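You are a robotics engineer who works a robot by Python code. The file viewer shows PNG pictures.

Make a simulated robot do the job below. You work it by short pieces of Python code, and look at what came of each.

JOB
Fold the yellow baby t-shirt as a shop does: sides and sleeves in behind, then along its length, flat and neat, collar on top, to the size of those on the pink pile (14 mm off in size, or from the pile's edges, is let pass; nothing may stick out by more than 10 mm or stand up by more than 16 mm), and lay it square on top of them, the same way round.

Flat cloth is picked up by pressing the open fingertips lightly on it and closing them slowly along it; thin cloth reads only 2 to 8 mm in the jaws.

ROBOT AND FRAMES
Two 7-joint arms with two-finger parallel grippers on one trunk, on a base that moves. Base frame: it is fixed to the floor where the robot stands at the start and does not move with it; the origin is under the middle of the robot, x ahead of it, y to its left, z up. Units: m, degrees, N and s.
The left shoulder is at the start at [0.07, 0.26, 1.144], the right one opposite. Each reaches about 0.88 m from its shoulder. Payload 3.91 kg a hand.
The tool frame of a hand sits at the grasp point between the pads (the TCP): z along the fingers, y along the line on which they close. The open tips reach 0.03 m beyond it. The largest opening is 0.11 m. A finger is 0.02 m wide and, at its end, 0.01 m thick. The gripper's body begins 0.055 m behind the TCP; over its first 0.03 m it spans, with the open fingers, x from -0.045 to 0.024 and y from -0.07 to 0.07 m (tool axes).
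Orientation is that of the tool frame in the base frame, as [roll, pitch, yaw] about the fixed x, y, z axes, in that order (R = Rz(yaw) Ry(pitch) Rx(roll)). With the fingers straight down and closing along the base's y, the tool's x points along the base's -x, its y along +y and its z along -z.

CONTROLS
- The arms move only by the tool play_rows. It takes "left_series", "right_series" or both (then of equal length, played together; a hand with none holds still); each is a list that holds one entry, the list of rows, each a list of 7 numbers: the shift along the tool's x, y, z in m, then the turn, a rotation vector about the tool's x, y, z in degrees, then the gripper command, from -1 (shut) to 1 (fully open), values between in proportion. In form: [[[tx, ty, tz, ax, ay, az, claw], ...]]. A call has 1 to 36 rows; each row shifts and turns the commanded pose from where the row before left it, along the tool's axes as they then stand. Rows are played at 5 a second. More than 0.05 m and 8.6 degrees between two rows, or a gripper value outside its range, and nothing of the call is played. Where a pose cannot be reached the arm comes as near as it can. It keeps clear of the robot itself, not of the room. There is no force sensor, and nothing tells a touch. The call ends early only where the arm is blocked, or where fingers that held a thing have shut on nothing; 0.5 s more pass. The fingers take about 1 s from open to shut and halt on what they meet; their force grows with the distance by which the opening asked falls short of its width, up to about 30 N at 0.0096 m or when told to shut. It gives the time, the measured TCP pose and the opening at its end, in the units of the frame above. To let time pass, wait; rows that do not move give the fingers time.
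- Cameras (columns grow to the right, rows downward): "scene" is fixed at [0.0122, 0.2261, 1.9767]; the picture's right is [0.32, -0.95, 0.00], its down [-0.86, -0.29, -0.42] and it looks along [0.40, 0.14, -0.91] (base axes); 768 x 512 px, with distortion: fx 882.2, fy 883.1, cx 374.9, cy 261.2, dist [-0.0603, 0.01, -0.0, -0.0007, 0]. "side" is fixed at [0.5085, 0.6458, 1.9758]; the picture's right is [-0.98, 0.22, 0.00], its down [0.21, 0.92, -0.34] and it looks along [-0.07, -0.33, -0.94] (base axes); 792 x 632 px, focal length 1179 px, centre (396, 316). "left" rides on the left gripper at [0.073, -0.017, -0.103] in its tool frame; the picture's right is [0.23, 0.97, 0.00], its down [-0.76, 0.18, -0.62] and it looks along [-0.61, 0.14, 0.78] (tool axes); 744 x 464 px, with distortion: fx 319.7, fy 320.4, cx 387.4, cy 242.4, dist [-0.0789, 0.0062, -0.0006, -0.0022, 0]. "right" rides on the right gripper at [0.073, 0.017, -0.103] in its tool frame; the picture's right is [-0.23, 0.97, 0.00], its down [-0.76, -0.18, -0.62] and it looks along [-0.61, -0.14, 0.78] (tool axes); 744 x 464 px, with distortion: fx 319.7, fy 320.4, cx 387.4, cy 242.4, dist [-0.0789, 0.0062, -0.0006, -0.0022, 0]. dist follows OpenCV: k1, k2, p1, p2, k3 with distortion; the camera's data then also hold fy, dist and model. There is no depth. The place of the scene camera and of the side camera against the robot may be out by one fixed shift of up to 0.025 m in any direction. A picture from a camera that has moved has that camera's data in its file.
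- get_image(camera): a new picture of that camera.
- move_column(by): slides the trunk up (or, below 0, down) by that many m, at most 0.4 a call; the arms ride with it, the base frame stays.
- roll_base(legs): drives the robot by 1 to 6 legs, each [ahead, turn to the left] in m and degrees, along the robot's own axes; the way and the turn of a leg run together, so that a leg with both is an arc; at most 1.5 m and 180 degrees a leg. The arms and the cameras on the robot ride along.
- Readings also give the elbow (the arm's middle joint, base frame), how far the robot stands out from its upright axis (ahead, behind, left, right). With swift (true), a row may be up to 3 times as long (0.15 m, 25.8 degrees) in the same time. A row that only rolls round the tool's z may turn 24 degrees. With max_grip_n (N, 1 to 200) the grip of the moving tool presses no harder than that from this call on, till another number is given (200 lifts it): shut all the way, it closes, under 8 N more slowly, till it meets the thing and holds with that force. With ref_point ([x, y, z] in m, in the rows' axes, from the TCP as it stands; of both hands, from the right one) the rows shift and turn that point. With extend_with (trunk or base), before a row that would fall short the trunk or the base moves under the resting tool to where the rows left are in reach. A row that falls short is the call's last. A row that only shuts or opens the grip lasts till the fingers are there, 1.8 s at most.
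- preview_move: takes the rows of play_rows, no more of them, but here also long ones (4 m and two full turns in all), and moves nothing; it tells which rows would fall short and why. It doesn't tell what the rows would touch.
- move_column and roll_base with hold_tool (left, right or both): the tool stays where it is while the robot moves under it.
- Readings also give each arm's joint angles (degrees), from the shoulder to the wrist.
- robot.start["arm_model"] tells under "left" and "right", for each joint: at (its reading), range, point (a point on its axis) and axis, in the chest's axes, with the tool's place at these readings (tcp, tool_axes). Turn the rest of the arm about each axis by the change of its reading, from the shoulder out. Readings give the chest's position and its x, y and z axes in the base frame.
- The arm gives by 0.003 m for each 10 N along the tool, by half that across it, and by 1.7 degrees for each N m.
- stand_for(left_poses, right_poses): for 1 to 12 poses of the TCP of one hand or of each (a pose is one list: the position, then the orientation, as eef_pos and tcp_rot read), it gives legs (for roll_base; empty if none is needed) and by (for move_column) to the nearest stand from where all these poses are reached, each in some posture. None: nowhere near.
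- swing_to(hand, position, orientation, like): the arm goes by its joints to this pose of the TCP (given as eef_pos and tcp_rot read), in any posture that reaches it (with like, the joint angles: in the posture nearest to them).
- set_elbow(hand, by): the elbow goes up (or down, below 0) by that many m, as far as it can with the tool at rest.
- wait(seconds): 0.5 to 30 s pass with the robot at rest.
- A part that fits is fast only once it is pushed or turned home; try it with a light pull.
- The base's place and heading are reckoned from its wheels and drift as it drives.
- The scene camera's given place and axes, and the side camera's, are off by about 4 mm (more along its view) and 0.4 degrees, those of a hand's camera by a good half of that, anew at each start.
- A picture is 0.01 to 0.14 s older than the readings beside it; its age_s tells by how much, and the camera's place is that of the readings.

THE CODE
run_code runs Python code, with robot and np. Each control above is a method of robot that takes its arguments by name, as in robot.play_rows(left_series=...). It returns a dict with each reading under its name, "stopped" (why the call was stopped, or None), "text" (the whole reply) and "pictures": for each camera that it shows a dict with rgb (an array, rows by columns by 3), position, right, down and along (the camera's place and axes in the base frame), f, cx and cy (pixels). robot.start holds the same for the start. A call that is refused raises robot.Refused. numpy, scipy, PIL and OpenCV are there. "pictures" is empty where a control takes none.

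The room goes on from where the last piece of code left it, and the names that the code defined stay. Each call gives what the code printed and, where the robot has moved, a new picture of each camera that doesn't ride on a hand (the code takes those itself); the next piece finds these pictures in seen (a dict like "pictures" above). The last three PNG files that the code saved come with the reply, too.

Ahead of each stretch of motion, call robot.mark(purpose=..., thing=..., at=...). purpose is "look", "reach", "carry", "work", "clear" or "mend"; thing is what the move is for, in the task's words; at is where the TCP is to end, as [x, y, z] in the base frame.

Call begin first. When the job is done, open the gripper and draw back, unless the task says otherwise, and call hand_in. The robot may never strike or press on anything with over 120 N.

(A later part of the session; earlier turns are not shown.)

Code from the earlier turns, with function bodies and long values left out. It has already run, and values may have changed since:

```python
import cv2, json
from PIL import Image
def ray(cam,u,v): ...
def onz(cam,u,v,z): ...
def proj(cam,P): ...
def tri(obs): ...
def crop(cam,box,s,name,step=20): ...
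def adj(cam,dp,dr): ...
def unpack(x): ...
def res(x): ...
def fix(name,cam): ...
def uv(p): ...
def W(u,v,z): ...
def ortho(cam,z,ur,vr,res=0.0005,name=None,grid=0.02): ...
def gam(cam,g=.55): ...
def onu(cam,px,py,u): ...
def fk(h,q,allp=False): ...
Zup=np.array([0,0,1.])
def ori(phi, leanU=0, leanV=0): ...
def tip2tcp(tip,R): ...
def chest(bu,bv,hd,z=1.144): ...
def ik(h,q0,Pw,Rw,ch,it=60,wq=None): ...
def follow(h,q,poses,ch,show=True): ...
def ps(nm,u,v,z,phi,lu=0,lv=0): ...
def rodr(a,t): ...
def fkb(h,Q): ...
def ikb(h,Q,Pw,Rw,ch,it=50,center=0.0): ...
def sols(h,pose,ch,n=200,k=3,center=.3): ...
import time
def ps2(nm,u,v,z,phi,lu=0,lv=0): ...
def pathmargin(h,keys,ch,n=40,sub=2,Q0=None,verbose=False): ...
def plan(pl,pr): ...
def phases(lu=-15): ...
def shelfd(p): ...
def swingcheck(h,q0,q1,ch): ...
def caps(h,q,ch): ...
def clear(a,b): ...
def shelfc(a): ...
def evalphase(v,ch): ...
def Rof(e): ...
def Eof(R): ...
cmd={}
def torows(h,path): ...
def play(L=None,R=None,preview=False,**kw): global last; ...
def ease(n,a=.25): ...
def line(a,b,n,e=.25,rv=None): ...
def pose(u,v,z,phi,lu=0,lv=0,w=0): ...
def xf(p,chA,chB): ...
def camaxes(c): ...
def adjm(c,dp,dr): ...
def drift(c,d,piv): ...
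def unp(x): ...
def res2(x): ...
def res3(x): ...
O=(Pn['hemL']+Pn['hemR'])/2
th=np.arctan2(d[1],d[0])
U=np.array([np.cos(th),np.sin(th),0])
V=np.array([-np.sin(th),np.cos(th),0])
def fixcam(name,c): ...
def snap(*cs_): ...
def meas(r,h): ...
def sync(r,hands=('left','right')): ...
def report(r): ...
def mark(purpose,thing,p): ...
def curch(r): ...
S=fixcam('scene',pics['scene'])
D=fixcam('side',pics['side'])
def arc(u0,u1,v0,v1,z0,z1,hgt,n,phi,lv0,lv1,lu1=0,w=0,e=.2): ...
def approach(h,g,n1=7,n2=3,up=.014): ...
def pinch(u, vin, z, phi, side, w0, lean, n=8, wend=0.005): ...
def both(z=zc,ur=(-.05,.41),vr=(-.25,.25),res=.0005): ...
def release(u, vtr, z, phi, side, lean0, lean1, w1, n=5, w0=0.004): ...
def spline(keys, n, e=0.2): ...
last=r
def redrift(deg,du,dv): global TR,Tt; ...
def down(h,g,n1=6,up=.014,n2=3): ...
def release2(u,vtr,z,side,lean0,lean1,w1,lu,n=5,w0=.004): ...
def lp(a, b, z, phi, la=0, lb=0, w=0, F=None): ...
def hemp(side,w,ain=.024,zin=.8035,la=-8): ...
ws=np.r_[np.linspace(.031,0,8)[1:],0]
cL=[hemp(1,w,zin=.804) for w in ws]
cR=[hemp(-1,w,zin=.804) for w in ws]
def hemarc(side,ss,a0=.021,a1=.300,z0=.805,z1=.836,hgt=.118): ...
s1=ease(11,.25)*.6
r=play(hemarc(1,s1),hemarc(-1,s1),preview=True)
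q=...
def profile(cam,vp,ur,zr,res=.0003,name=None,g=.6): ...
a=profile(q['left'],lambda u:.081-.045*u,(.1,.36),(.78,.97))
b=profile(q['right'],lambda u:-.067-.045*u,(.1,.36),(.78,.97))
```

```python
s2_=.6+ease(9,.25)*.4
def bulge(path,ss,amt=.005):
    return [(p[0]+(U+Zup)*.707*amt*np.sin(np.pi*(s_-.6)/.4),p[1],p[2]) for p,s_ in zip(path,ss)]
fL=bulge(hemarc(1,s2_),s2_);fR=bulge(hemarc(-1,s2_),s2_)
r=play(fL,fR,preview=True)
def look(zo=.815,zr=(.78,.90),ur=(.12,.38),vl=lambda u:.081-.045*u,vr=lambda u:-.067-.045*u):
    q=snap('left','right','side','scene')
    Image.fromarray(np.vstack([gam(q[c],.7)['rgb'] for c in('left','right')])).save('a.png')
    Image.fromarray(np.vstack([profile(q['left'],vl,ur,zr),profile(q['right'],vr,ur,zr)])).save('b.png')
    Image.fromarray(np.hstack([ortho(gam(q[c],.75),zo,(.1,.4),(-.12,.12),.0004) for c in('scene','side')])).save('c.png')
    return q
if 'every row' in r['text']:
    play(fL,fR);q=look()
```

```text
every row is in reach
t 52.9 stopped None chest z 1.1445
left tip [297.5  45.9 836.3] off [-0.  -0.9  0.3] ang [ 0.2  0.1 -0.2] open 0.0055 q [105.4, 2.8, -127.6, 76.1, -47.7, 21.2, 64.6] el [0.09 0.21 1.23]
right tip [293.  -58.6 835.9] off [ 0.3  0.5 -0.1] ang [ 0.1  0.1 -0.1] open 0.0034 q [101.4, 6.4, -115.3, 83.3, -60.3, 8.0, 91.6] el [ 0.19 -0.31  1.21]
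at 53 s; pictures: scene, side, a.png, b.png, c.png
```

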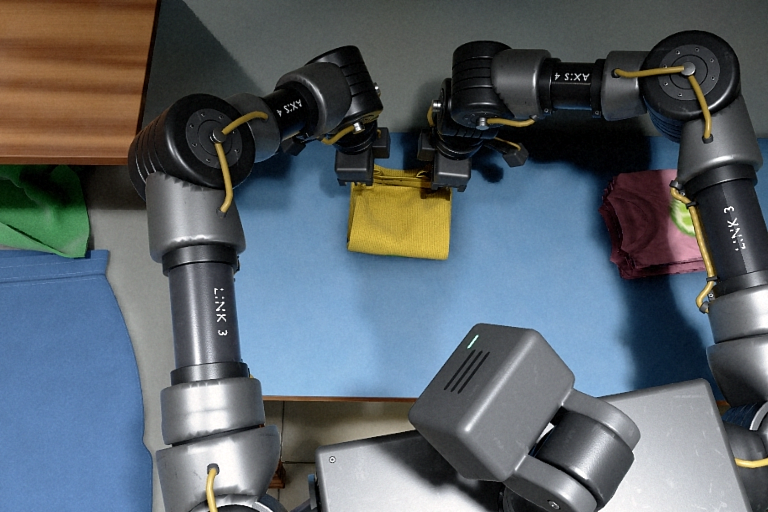

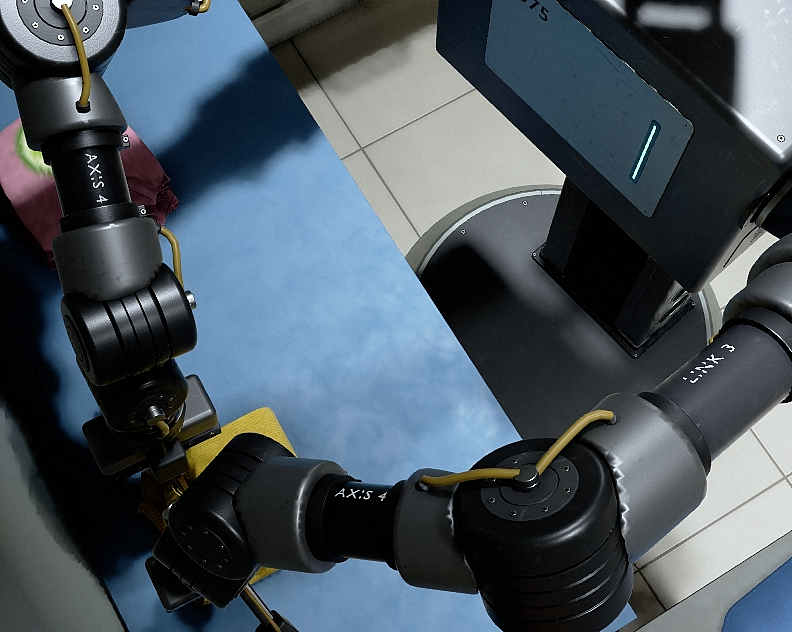

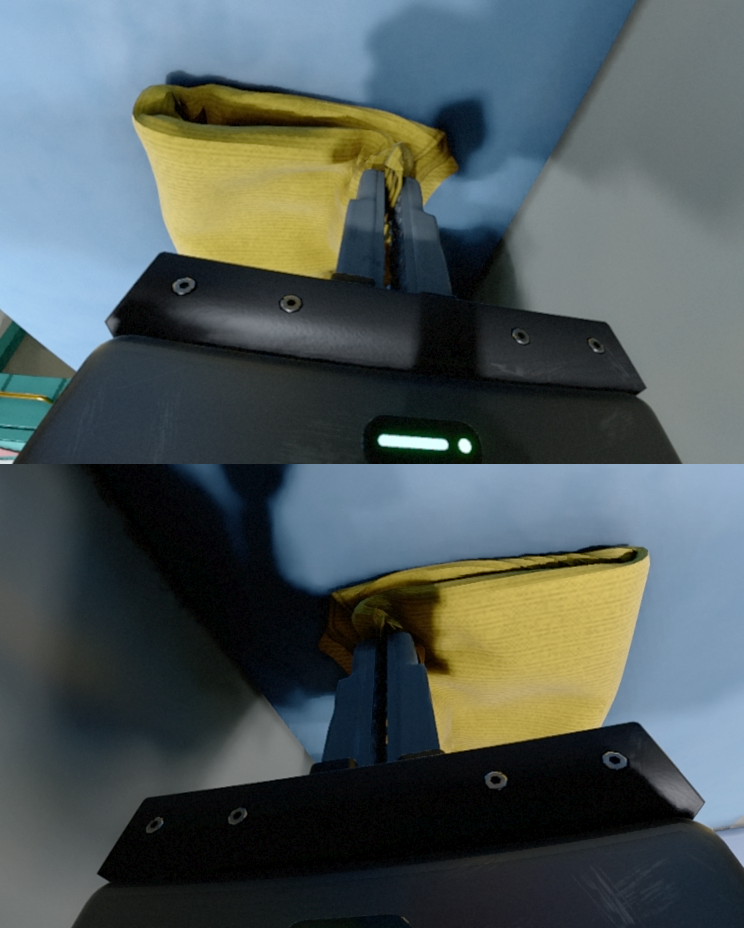

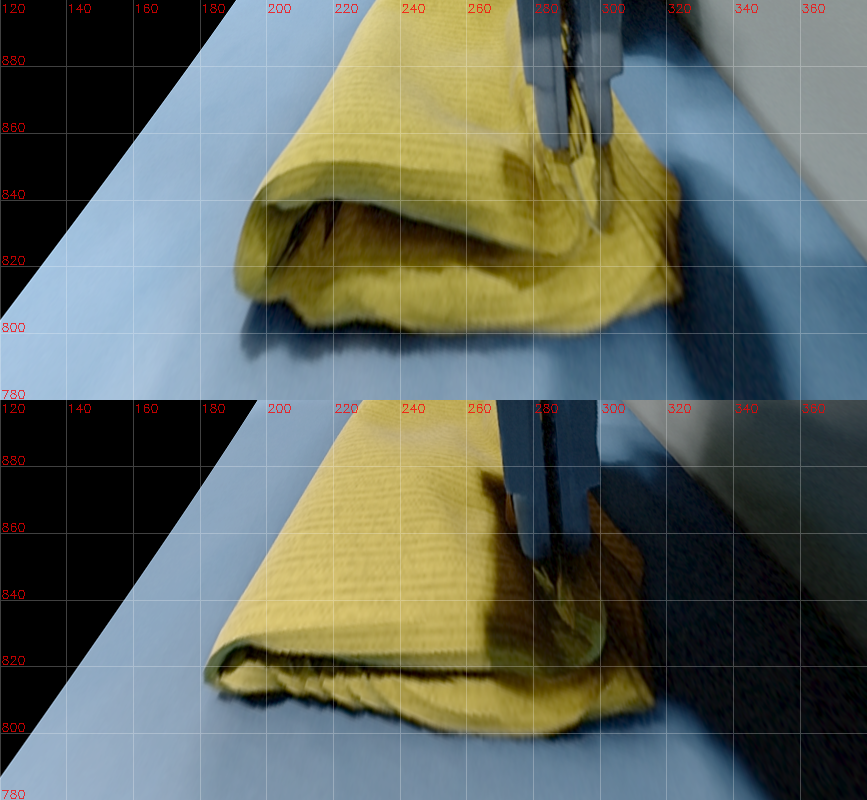

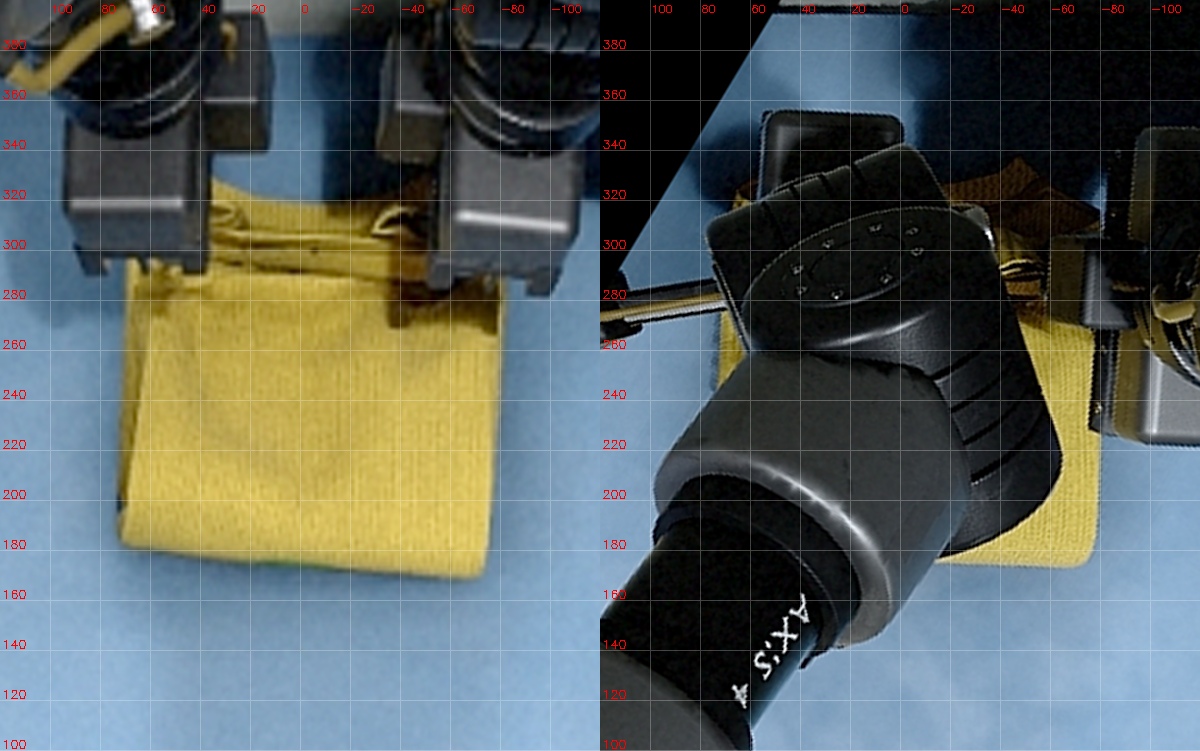

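```python
def relh(side):
    out=[]
    for w in (.014,.026,.038,.046):
        out.append(lp(.298+w/2,side*.053,.836+w/2*np.sin(np.radians(6)),side*90,-6,side*7,w))
    return out+spline([out[-1],lp(.316,side*.053,.868,side*90,-8,side*7,.048),lp(.27,side*.052,.895,side*90,-18,side*7,.052),lp(.19,side*.051,.885,side*90,-32,side*7,.056)],9)
rL=relh(1);rR=relh(-1)
r=play(rL,rR,preview=True)
if 'every row' in r['text']:
    mark('clear','yellow t-shirt, hem',rR[-1])
    play(rL,rR);q=look()
```

```text
every row is in reach
t 56.2 stopped None chest z 1.1432
left tip [186.9  49.4 885.2] off [-0.8 -0.4  0.1] ang [-0.1 -0.2  0.1] open 0.0568 q [113.3, 14.8, -122.7, 127.6, -50.2, -29.4, 90.4] el [0.05 0.28 1.28]
right tip [182.7 -51.9 885.3] off [-0.3  0.   0.2] ang [0.4 0.  0.2] open 0.0552 q [115.3, -8.3, -118.7, 122.1, -69.7, -20.8, 140.0] el [ 0.14 -0.22  1.29]
at 56 s; pictures: scene, side, a.png, b.png, c.png
```

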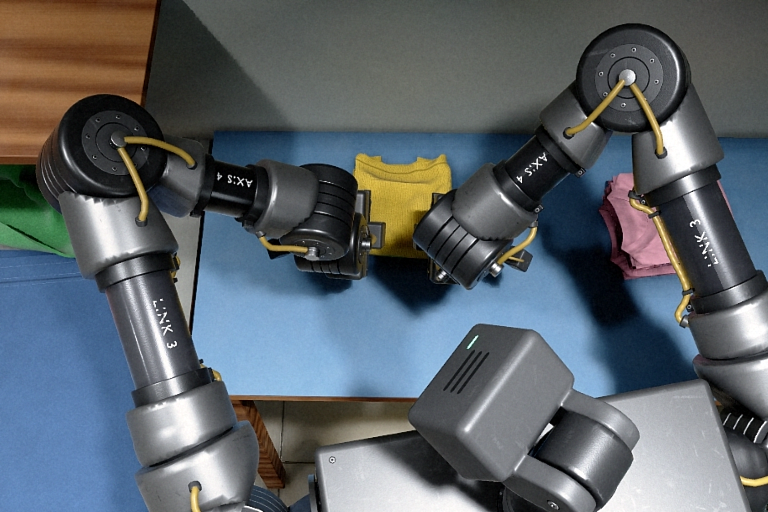

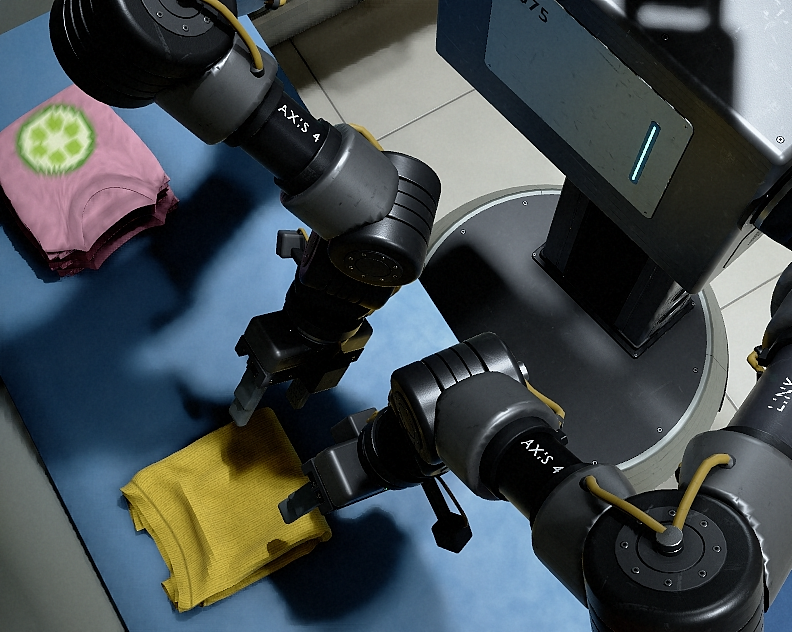

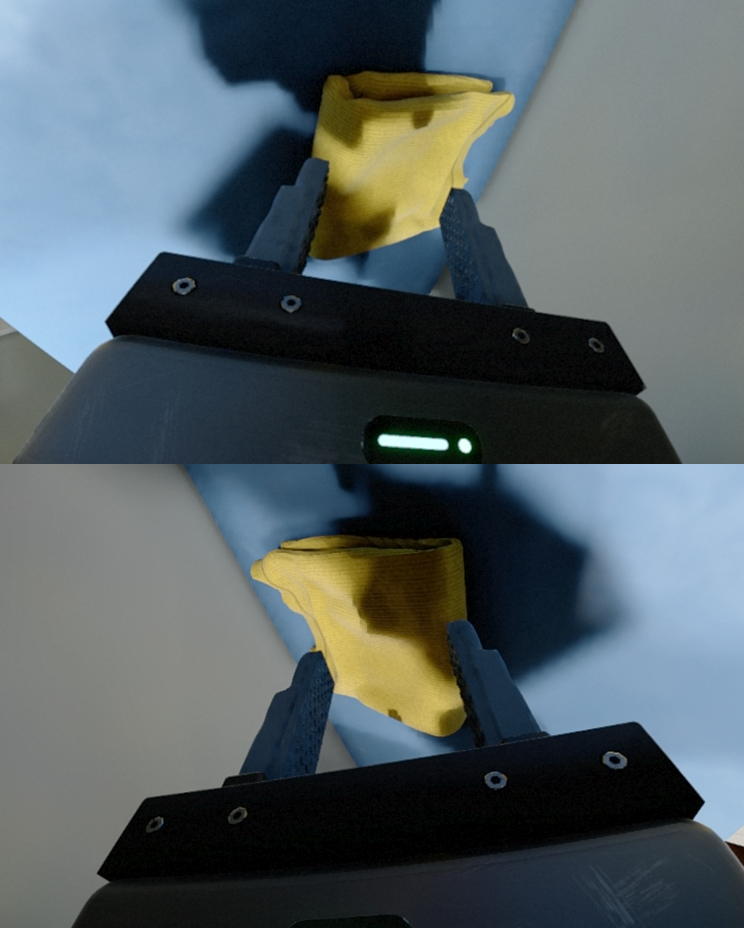

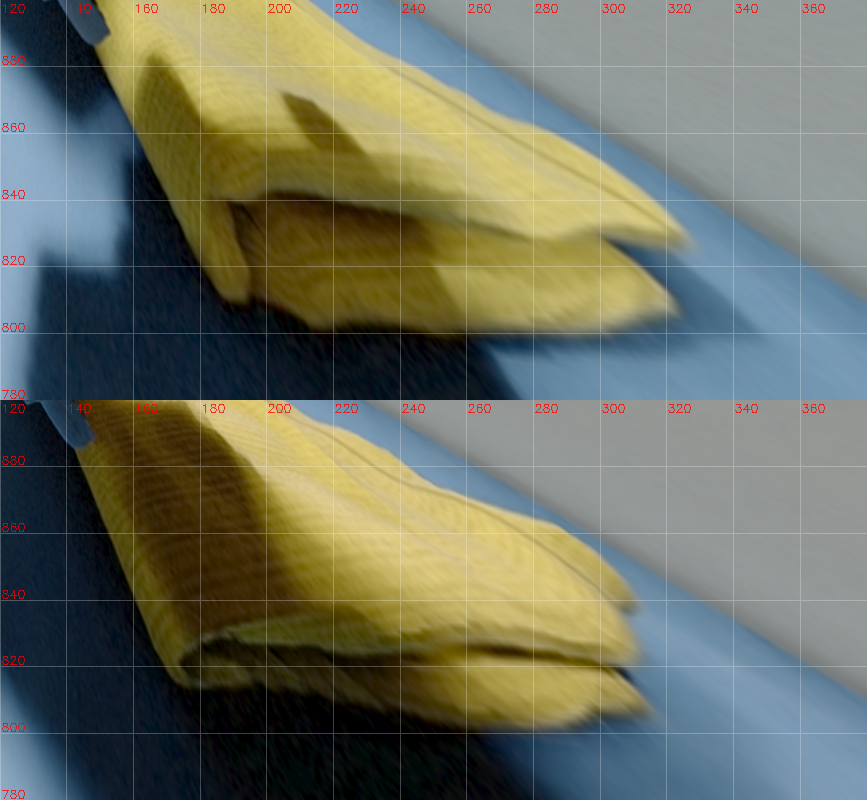

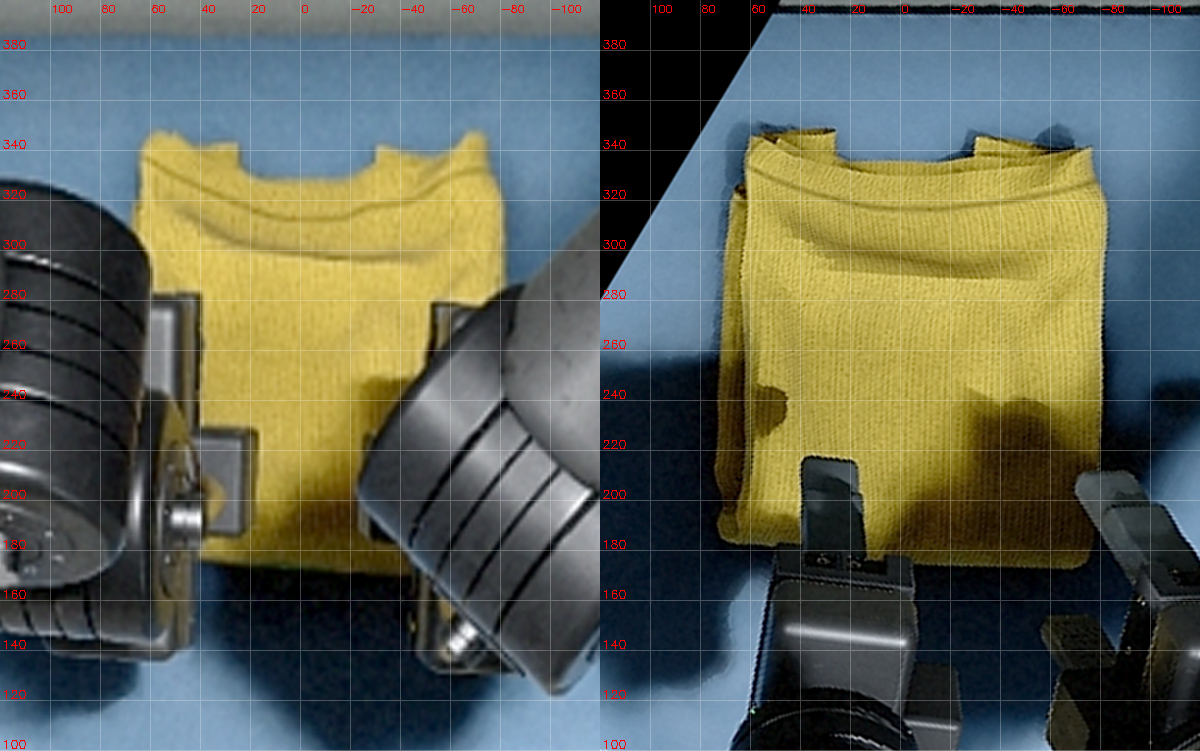

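```python
print(uv(curch(last)[0]),np.degrees(np.arctan2(*curch(last)[1][[1,0],0])-th))
FP={'u':.2133,'v':-.3103,'ang':-82.4}   # pile frame: origin between the collar tips, a toward the folded edge
BL,BR=.048,-.056;SL,SR=-4,-15
def two(a,z,la,F,w=0): return lp(a,BL,z,90,la,SL,w,F),lp(a,BR,z,-90,la,SR,w,F)
def track(h,q0,poses,ch,sub=3):
    Q=np.atleast_2d(q0).astype(float);out=[]
    for a,b in zip([poses[0]]+poses[:-1],poses):
        M=99
        for p in line(a,b,sub,0):
            Q,e,m,pts=ikb(h,Q,p[0],p[1],ch,16,.3);M=min(M,m[0]-e[0]*2000)
        out.append((Q[0].copy(),M))
    return out
qn={h:last[h+'_joint angles'] for h in('left','right')}
def wallc(a): return (.398-a[:,0]-a[:,3]).min()
for hd,d in [(-48,.167),(-48,.13),(-42,.14),(-55,.16),(-55,.2),(-36,.12)]:
  for cz in (1.144,1.22):
    ch=chest(-.297+d*np.cos(np.radians(hd)),-.121+d*np.sin(np.radians(hd)),hd,cz)
    for lae in (45,):
        keys=[two(-.01,1.05,25,FP),two(.07,.99,40,FP),two(.13,.92,lae,FP),two(.155,.875,lae,FP)]
        tl=track('left',[120,0,-125,90,-55,40,60],[k[0] for k in keys],ch);tr=track('right',[120,5,-120,90,-60,40,120],[k[1] for k in keys],ch)
        cl=[(caps('left',a[0],ch),caps('right',b[0],ch)) for a,b in zip(tl,tr)]
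        print(hd,d,cz,lae,'L',[round(x[1]) for x in tl],'R',[round(x[1]) for x in tr],'clr',[round(1000*clear(*c)) for c in cl],'wall',[round(1000*wallc(c[0])) for c in cl],np.round(tl[-1][0]),np.round(tr[-1][0]))
```

```text
[-0.29676859 -0.1195102   1.1432    ] 10.828939293615969
-48 0.167 1.144 45 L [13, 6, -13, -105] R [4, 9, 24, 31] clr [33, 17, 1, -10] wall [36, 21, 16, 33] [ 106.  -13. -147.   69.  -84.   60.   12.] [ 87.   9. -98.  92. -44.  26. 132.]
-48 0.167 1.22 45 L [10, 8, -2, -107] R [6, 13, 27, 30] clr [33, 30, 12, -3] wall [0, 21, 12, 32] [  95.  -13. -147.   60.  -84.   55.   12.] [  80.    7. -101.   86.  -43.   24.  124.]
-48 0.13 1.144 45 L [11, 1, -240, -385] R [9, 14, 27, 29] clr [28, 7, -40, -68] wall [36, 21, 74, 131] [ 108.  -21. -147.   65.  -76.   76.    7.] [  89.    6. -100.   84.  -44.   33.  129.]
-48 0.13 1.22 45 L [14, 4, -191, -413] R [11, 16, 26, 27] clr [33, 20, -20, -58] wall [29, 21, 56, 133] [  99.  -21. -147.   57.  -74.   73.   11.] [  81.    4. -103.   77.  -43.   31.  121.]
-42 0.14 1.144 45 L [14, 1, -371, -476] R [2, 8, 24, 36] clr [26, 0, -45, -53] wall [36, 21, 102, 119] [ 116.  -23. -147.   66.  -45.   86.   28.] [ 87.  18. -98.  95. -44.  26. 132.]
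-42 0.14 1.22 45 L [16, 4, -361, -517] R [5, 12, 31, 39] clr [33, 13, -38, -68] wall [36, 21, 95, 120] [ 106.  -23. -147.   59.  -46.   84.   30.] [  80.   16. -101.   89.  -42.   24.  124.]
-55 0.16 1.144 45 L [8, 5, 0, -5] R [2, 7, 16, 18] clr [33, 23, 13, 11] wall [27, 21, 12, 10] [ 108.    2. -147.   81.  -84.   52.   21.] [  89.   -5. -101.   79.  -43.   34.  129.]
-55 0.16 1.22 45 L [5, 7, 2, 0] R [1, 5, 15, 16] clr [33, 33, 22, 18] wall [-13, 21, 12, 9] [  98.    1. -147.   74.  -82.   47.   23.] [  81.   -7. -104.   72.  -43.   32.  121.]
-55 0.2 1.144 45 L [-5, 6, 5, 4] R [0, 5, 16, 19] clr [33, 32, 25, 24] wall [-1, 16, 12, 9] [ 111.    6. -143.   95.  -78.   48.   34.] [ 87.  -3. -98.  88. -44.  26. 133.]
-55 0.2 1.22 45 L [-64, 4, 6, 5] R [-34, 3, 15, 18] clr [34, 33, 33, 31] wall [-37, -13, 12, 9] [ 100.    6. -142.   88.  -78.   42.   35.] [  79.   -5. -101.   81.  -44.   24.  124.]
-36 0.12 1.144 45 L [14, -207, -527, -592] R [1, 6, 23, 36] clr [17, -12, -37, -27] wall [36, 57, 106, 109] [ 116.  -23. -147.   53.   -5.   96.   58.] [ 87.  27. -98.  98. -44.  26. 132.]
-36 0.12 1.22 45 L [16, -83, -558, -647] R [3, 11, 31, 41] clr [32, -10, -23, -15] wall [36, 37, 95, 99] [ 106.  -23. -147.   45.   -6.   95.   58.] [  80.   25. -100.   92.  -42.   24.  124.]
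at 56 s; pictures: none, as the robot has not moved
```

```python
def evalplace(bu,bv,hd,cz,lae,la0=20):
    ch=chest(bu,bv,hd,cz)
    keys=[two(-.02,1.05,la0,FP),two(.08,.985,(la0+lae)/2,FP),two(.155,.875,lae,FP)]
    tl=track('left',[120,0,-125,90,-55,40,60],[k[0] for k in keys],ch,2);tr=track('right',[120,5,-120,90,-60,40,120],[k[1] for k in keys],ch,2)
    cl=[(caps('left',a[0],ch),caps('right',b[0],ch)) for a,b in zip(tl,tr)]
    return min(x[1] for x in tl),min(x[1] for x in tr),min(clear(*c) for c in cl)*1000,max(c[0][7,0] for c in cl)*1000
t0=time.time();RES=[]
for lae in (25,40):
  for bu in (-.30,-.26,-.22):
    for bv in (-.18,-.24,-.30,-.36,-.42):
        best=None
        for hd in (-15,-22,-29,-36,-43,-50,-57):
            e=evalplace(bu,bv,hd,1.17,lae,lae-15);sc=min(e[0],e[1])
            if best is None or sc>best[0]: best=(sc,hd,e)
        print(lae,bu,bv,best[1],np.round(best[2]))
print(time.time()-t0)
for p in [(650,490),(702,505),(283,486)]: print('foot',np.round(uv(onz(S,*p,0)),3))
for p in [(460,30),(548,37)]: print('foot',np.round(uv(onz(D,*p,0)),3))
```

```text
25 -0.3 -0.18 -50 [ -2. -79.  13. 240.]
25 -0.3 -0.24 -43 [  4. -65.  20. 223.]
25 -0.3 -0.3 -29 [  0.   3.  10. 178.]
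25 -0.3 -0.36 -22 [  5.  -4.  13. 165.]
25 -0.3 -0.42 -15 [  7. -44.  12. 148.]
25 -0.26 -0.18 -50 [  5.   1.  21. 273.]
25 -0.26 -0.24 -36 [  3.   5.  14. 230.]
25 -0.26 -0.3 -36 [ 10. -19.  27. 242.]
25 -0.26 -0.36 -22 [  9. -71.  16. 198.]
25 -0.26 -0.42 -15 [   9. -128.   11.  183.]
25 -0.22 -0.18 -50 [  8.   6.  27. 306.]
25 -0.22 -0.24 -43 [ 11.   3.  30. 290.]
25 -0.22 -0.3 -36 [ 11. -38.  30. 274.]
25 -0.22 -0.36 -29 [ 11. -88.  22. 261.]
25 -0.22 -0.42 -22 [  12. -150.   13.  254.]
40 -0.3 -0.18 -57 [-485. -123.  -60.  239.]
40 -0.3 -0.24 -57 [-113. -227.   18.  252.]
40 -0.3 -0.3 -43 [-173.  -64.   -1.  213.]
40 -0.3 -0.36 -36 [-83. -86.  10. 200.]
40 -0.3 -0.42 -29 [ -26. -128.   13.  188.]
40 -0.26 -0.18 -57 [-296.    0.  -27.  272.]
40 -0.26 -0.24 -57 [  -4. -114.   17.  288.]
40 -0.26 -0.3 -43 [-29.   1.  12. 246.]
40 -0.26 -0.36 -36 [  1. -32.  17. 233.]
40 -0.26 -0.42 -22 [-13. -62.   6. 190.]
40 -0.22 -0.18 -57 [-132.    6.   -6.  305.]
40 -0.22 -0.24 -50 [ -7.   5.  11. 295.]
40 -0.22 -0.3 -43 [  2.   2.  17. 280.]
40 -0.22 -0.36 -36 [  4. -38.  19. 265.]
40 -0.22 -0.42 -29 [   6. -105.   18.  254.]
12.342629432678223
foot [-0.008 -0.58  -0.   ]
foot [-0.041 -0.693  0.   ]
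foot [-0.006  0.233  0.   ]
foot [-0.551 -0.786  0.   ]
foot [-0.689 -0.685  0.   ]
at 56 s; pictures: none, as the robot has not moved
```

```python
for cz in (1.15,1.21):
  for bu,bv in [(-.22,-.21),(-.23,-.23),(-.24,-.25),(-.22,-.25)]:
    print(cz,bu,bv,[(hd,np.round(evalplace(bu,bv,hd,cz,30,28)).astype(int).tolist()) for hd in (-40,-44,-48)])
FR={'u':.1765,'v':-.002,'ang':-3.0}     # origin on the folded edge
def scoop(side,alow,w,zlow=.8065,la=-48):
    ww=max(w,.010);t=np.radians(-la)
    return lp(alow+ww/2*np.cos(t),BL if side>0 else BR,zlow+ww/2*np.sin(t),side*90,la,SL if side>0 else SR,w)
gL=scoop(1,-.016,.066,.811);gR=scoop(-1,-.016,.056,.811)
aL=spline([cmd['left'],scoop(1,-.026,.064,.84,-43),gL],8);aR=spline([cmd['right'],scoop(-1,-.026,.056,.84,-43),gR],8)
r=play(aL+line(gL,scoop(1,.018,.01),4),aR+line(gR,scoop(-1,.018,.01),4),preview=True)
```

```text
1.15 -0.22 -0.21 [(-40, [-42, 5, -2, 223]), (-44, [2, 8, 11, 242]), (-48, [5, 11, 19, 260])]
1.15 -0.23 -0.23 [(-40, [1, 5, 9, 223]), (-44, [4, 8, 16, 241]), (-48, [6, 9, 23, 258])]
1.15 -0.24 -0.25 [(-40, [3, 5, 14, 221]), (-44, [5, 8, 21, 239]), (-48, [7, 6, 25, 256])]
1.15 -0.22 -0.25 [(-40, [5, 2, 17, 237]), (-44, [7, 5, 24, 255]), (-48, [8, 7, 28, 272])]
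1.21 -0.22 -0.21 [(-40, [-42, 7, 3, 258]), (-44, [3, 10, 18, 276]), (-48, [6, 12, 25, 293])]
1.21 -0.23 -0.23 [(-40, [2, 7, 15, 257]), (-44, [5, 10, 22, 275]), (-48, [7, 8, 29, 292])]
1.21 -0.24 -0.25 [(-40, [4, 7, 19, 256]), (-44, [7, 9, 26, 274]), (-48, [8, 5, 32, 290])]
1.21 -0.22 -0.25 [(-40, [6, 4, 22, 272]), (-44, [8, 7, 28, 290]), (-48, [9, 7, 33, 307])]
left hand would fall short: row 5, 6, 7 (row 5: the arm would meet the other arm; short by 0.006 m and 2.0 degrees; another posture of the arm reaches the last pose; with extend_with the robot looks for a place from which the rows are in reach)
right hand would fall short: row 7 (row 7: joint 2, 5 at its end (1 is at the shoulder); short by 0.006 m and 1.0 degrees; another posture of the arm reaches the last pose; with extend_with the robot looks for a place from which the rows are in reach)
at 56 s; pictures: scene, side
```

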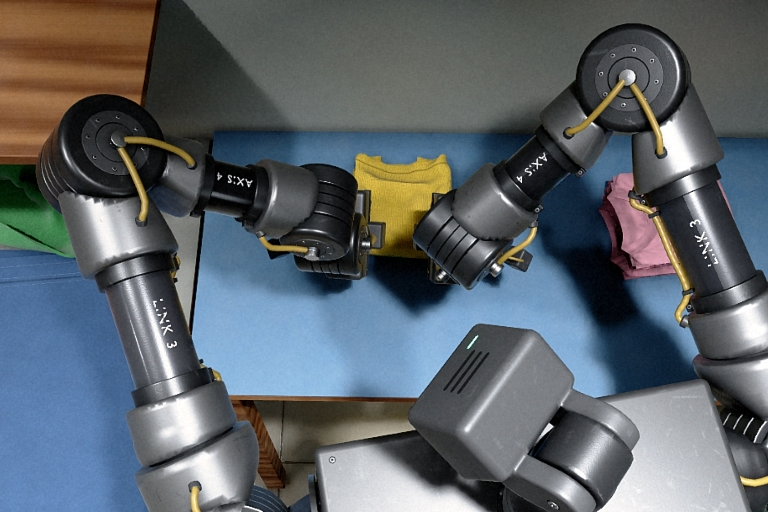

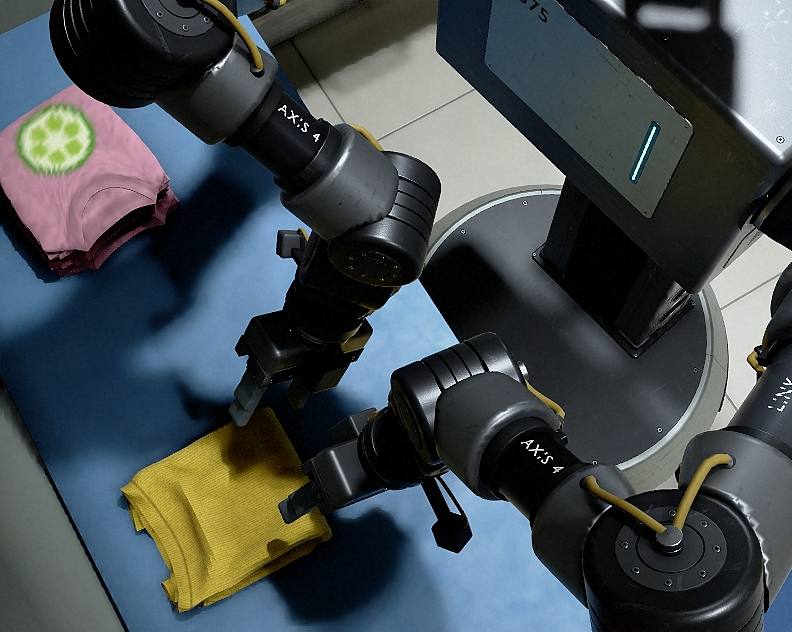

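```python
def mkapp(la):
    gL=scoop(1,-.014,.068,.811,la);gR=scoop(-1,-.014,.058,.811,la)
    return spline([cmd['left'],scoop(1,-.022,.066,.84,la+4),gL],8),spline([cmd['right'],scoop(-1,-.022,.057,.84,la+4),gR],8)
for la,SL,SR,BL,BR in [(-48,0,-19,.048,-.056),(-44,0,-19,.048,-.056),(-44,0,-16,.048,-.056),(-44,-2,-18,.048,-.056),(-40,-2,-16,.048,-.056)]:
    aL,aR=mkapp(la);print(la,SL,SR,end=': ')
    r=play(aL+line(aL[-1],scoop(1,.018,.01,la=la),4),aR+line(aR[-1],scoop(-1,.018,.01,la=la),4),preview=True)
```

```text
-48 0 -19: right hand would fall short: row 8 (row 8: joint 2, 5, 7 at its end (1 is at the shoulder); short by 0.004 m and 1.0 degrees; another posture of the arm reaches the last pose; with extend_with the robot looks for a place from which the rows are in reach)
-44 0 -19: every row is in reach
-44 0 -16: every row is in reach
-44 -2 -18: every row is in reach
-40 -2 -16: every row is in reach
at 56 s; pictures: scene, side
```

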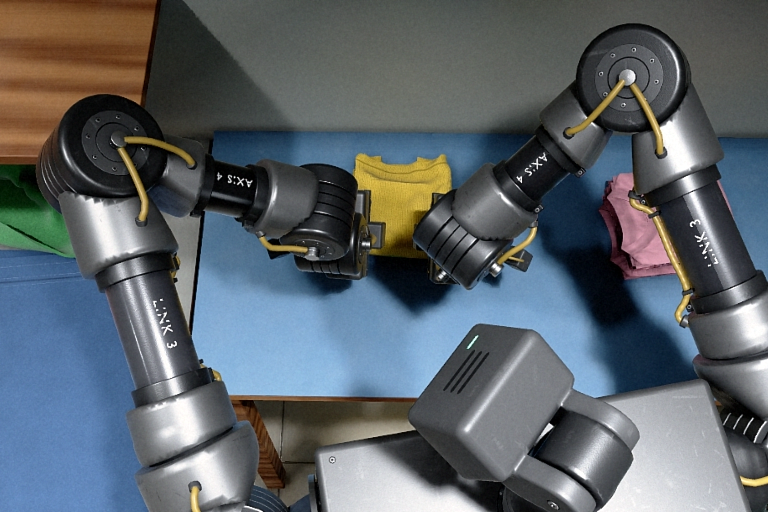

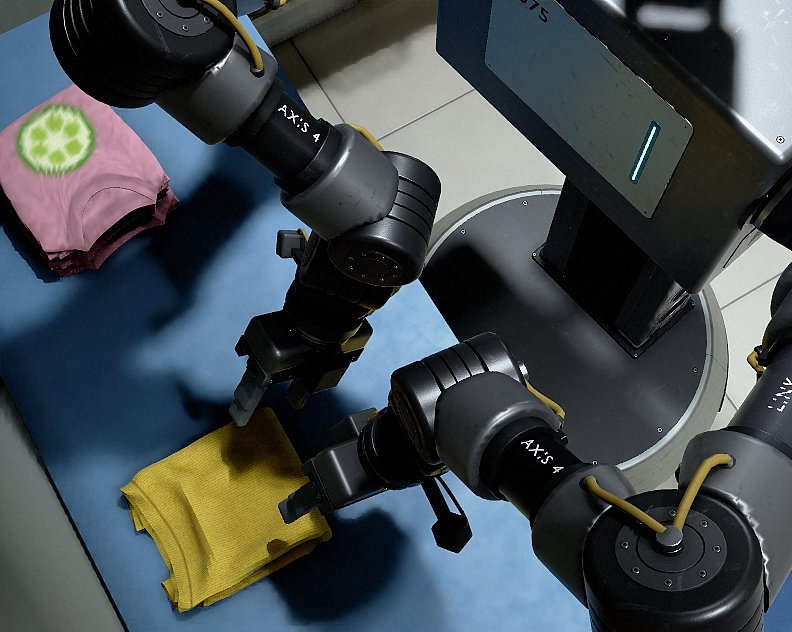

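```python
SL,SR,BL,BR=-2,-18,.048,-.056;LA=-44
gL=scoop(1,-.012,.072,.8055,LA);gR=scoop(-1,-.012,.060,.8055,LA)
aL=spline([cmd['left'],scoop(1,-.020,.07,.835,LA+4),gL],9);aR=spline([cmd['right'],scoop(-1,-.020,.058,.835,LA+4),gR],9)
r=play(aL,aR,preview=True)
def look2():
    q=snap('left','right','side','scene')
    crop(gam(q['left'],.55),(230,40,600,290),3,'a.png');crop(gam(q['right'],.5),(170,40,540,290),3,'b.png')
    Image.fromarray(np.hstack([ortho(gam(q[c],.75),.815,(.1,.4),(-.12,.12),.0004) for c in('scene','side')])).save('c.png')
    return q
if 'every row' in r['text']:
    mark('reach','yellow t-shirt, folded edge',gR)
    play(aL,aR);q=look2()
```

```text
every row is in reach
t 58.7 stopped None chest z 1.1437
left tip [191.5  44.5 831.9] off [-1.4 -0.7  1.3] ang [ 0.1 -0.1  0.1] open 0.0704 q [106.0, -3.7, -132.3, 126.2, -65.8, -50.3, 117.8] el [0.09 0.17 1.23]
right tip [181.5 -58.3 829.8] off [-1.6 -0.   3.4] ang [ 0.3 -0.   0.1] open 0.0592 q [105.2, -17.4, -133.3, 127.1, -77.7, -50.2, 159.5] el [ 0.14 -0.16  1.22]
at 59 s; pictures: scene, side, a.png, b.png, c.png
```

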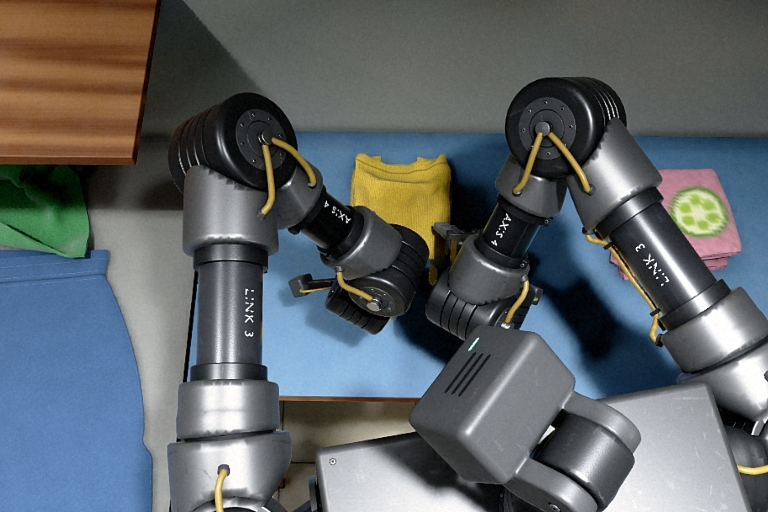

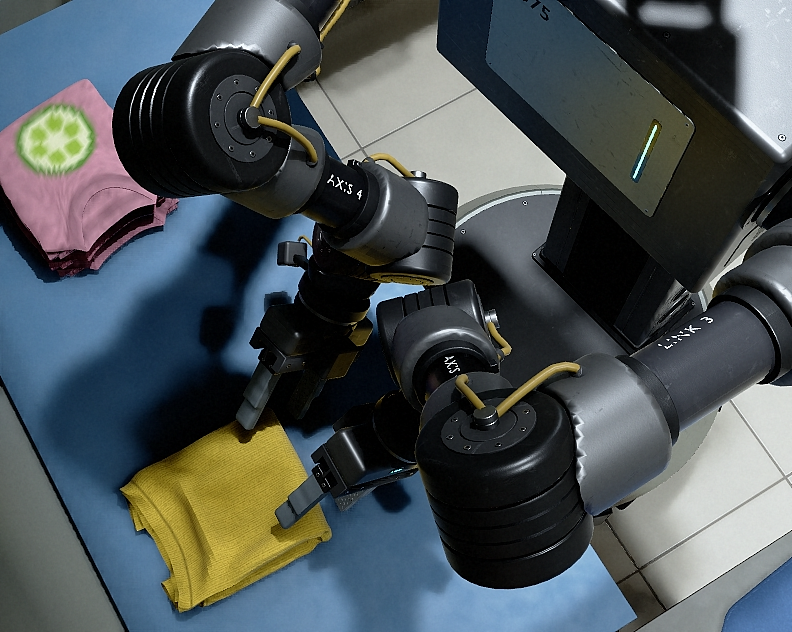

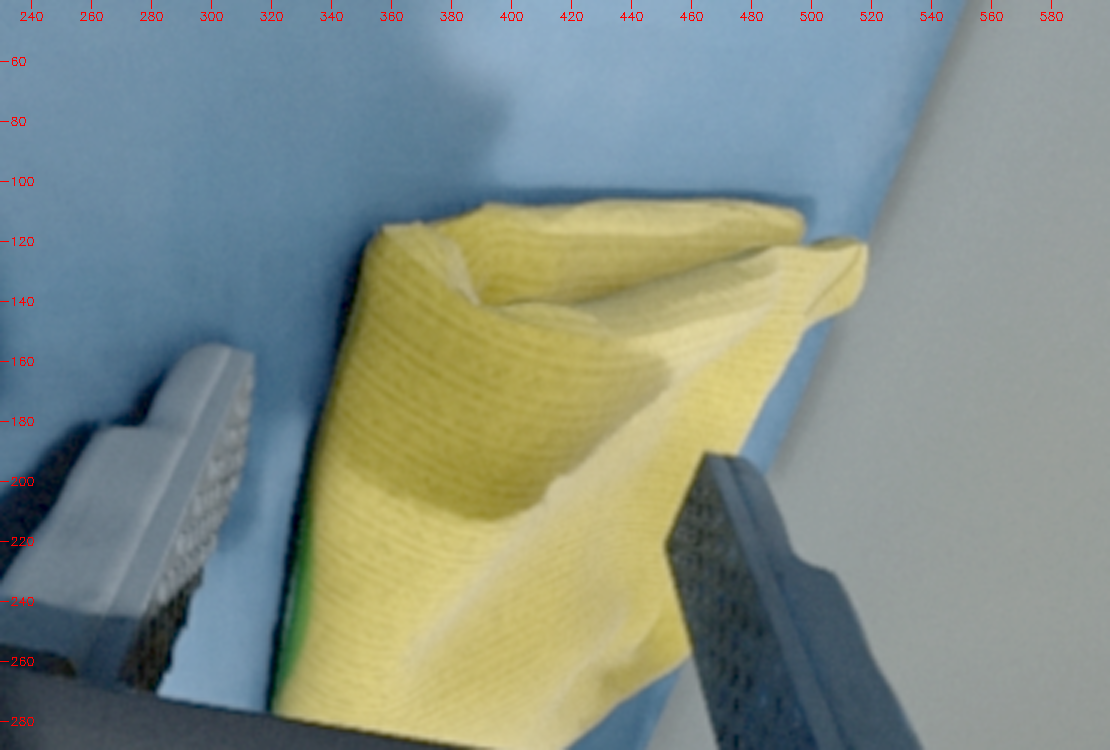

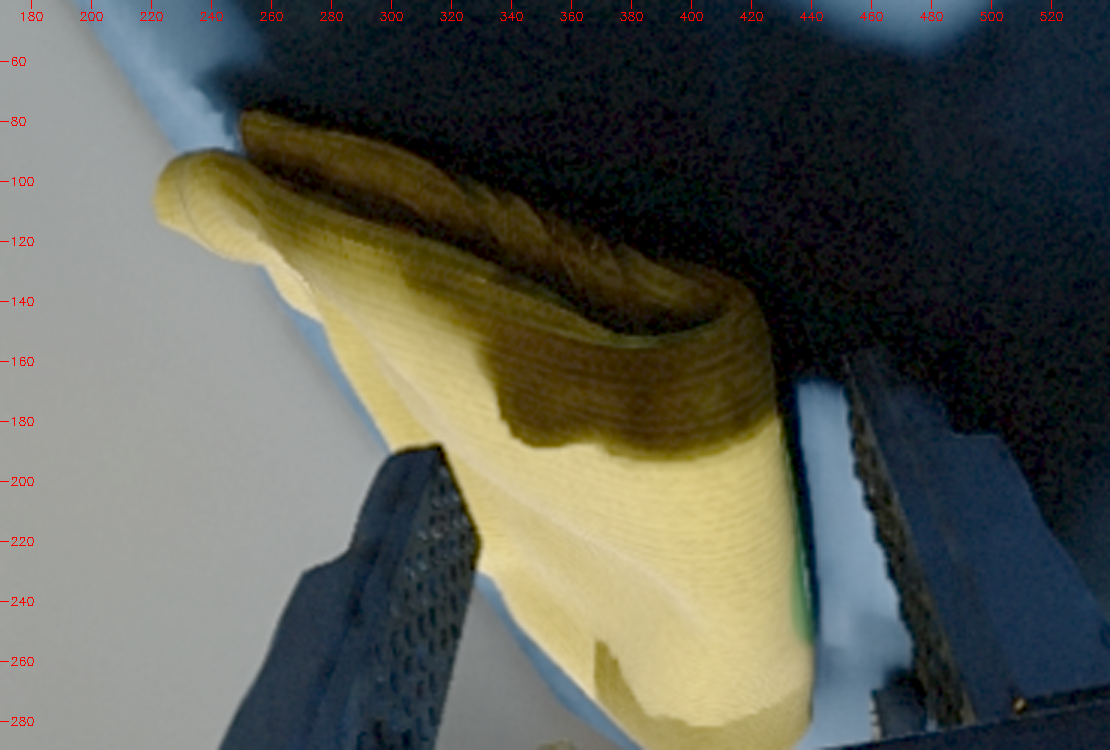

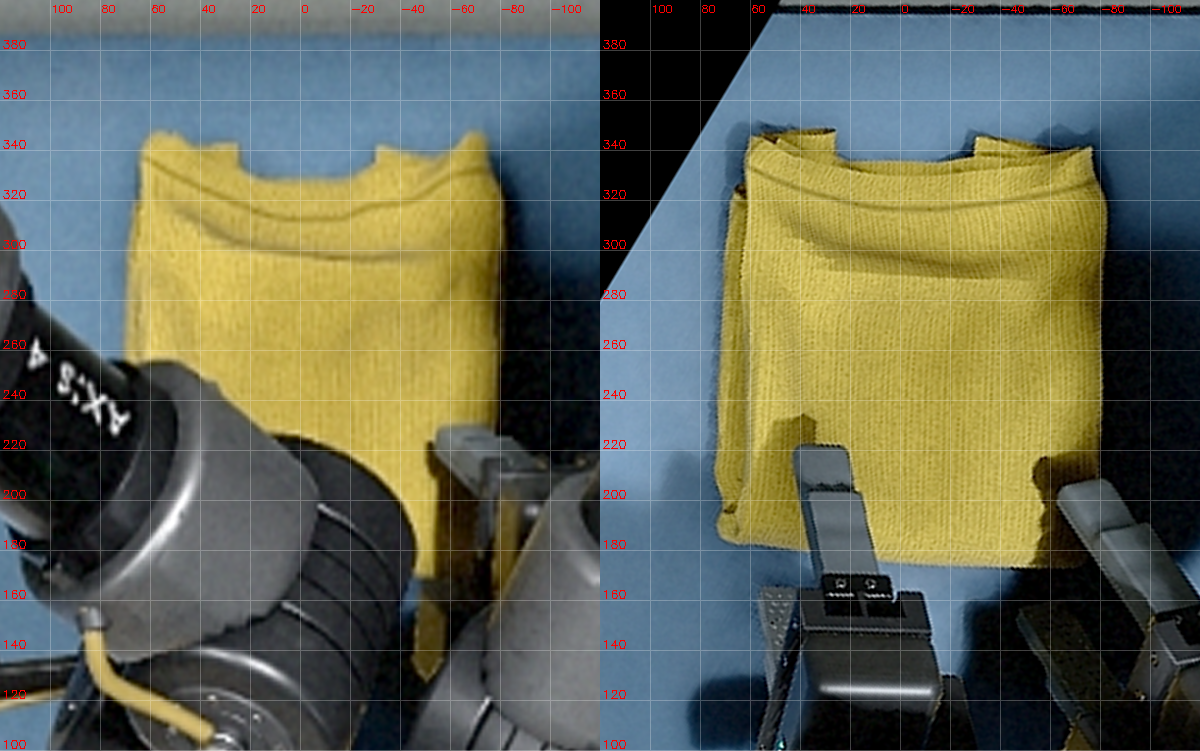

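```python
kl=[(62,-17),(54,-20),(48,-16.5),(42,-12),(36,-8),(30,-3.5),(24,.7),(18,5),(13,8.6),(8,11),(0,11),(0,11)]
kr=[(50,-12.5),(42,-12.5),(37,-11.6),(33,-8.7),(29,-5.9),(25,-3),(21,0),(17,2.8),(13,5.6),(8,8),(0,8),(0,8)]
cL=[scoop(1,a/1000,w/1000,.8065,LA) for w,a in kl];cR=[scoop(-1,a/1000,w/1000,.808,LA) for w,a in kr]
r=play(cL,cR,preview=True)
if 'every row' in r['text']:
    mark('work','yellow t-shirt: grip the folded edge',cR[-1])
    play(cL,cR);q=look2()
```

```text
every row is in reach
t 66.8 stopped None chest z 1.1445
left tip [193.1  44.1 810.2] off [-0.5 -1.1  0.2] ang [ 0.1 -0.2  0.1] open 0.0066 q [99.4, -1.0, -129.0, 123.7, -70.7, -53.6, 115.4] el [0.1  0.19 1.19]
right tip [184.4 -57.9 811.9] off [-0.8  0.6  0.3] ang [ 0.  -0.3  0.2] open 0.0044 q [102.4, -18.0, -135.4, 124.7, -77.4, -52.1, 158.7] el [ 0.14 -0.16  1.2 ]
at 67 s; pictures: scene, side, a.png, b.png, c.png
```

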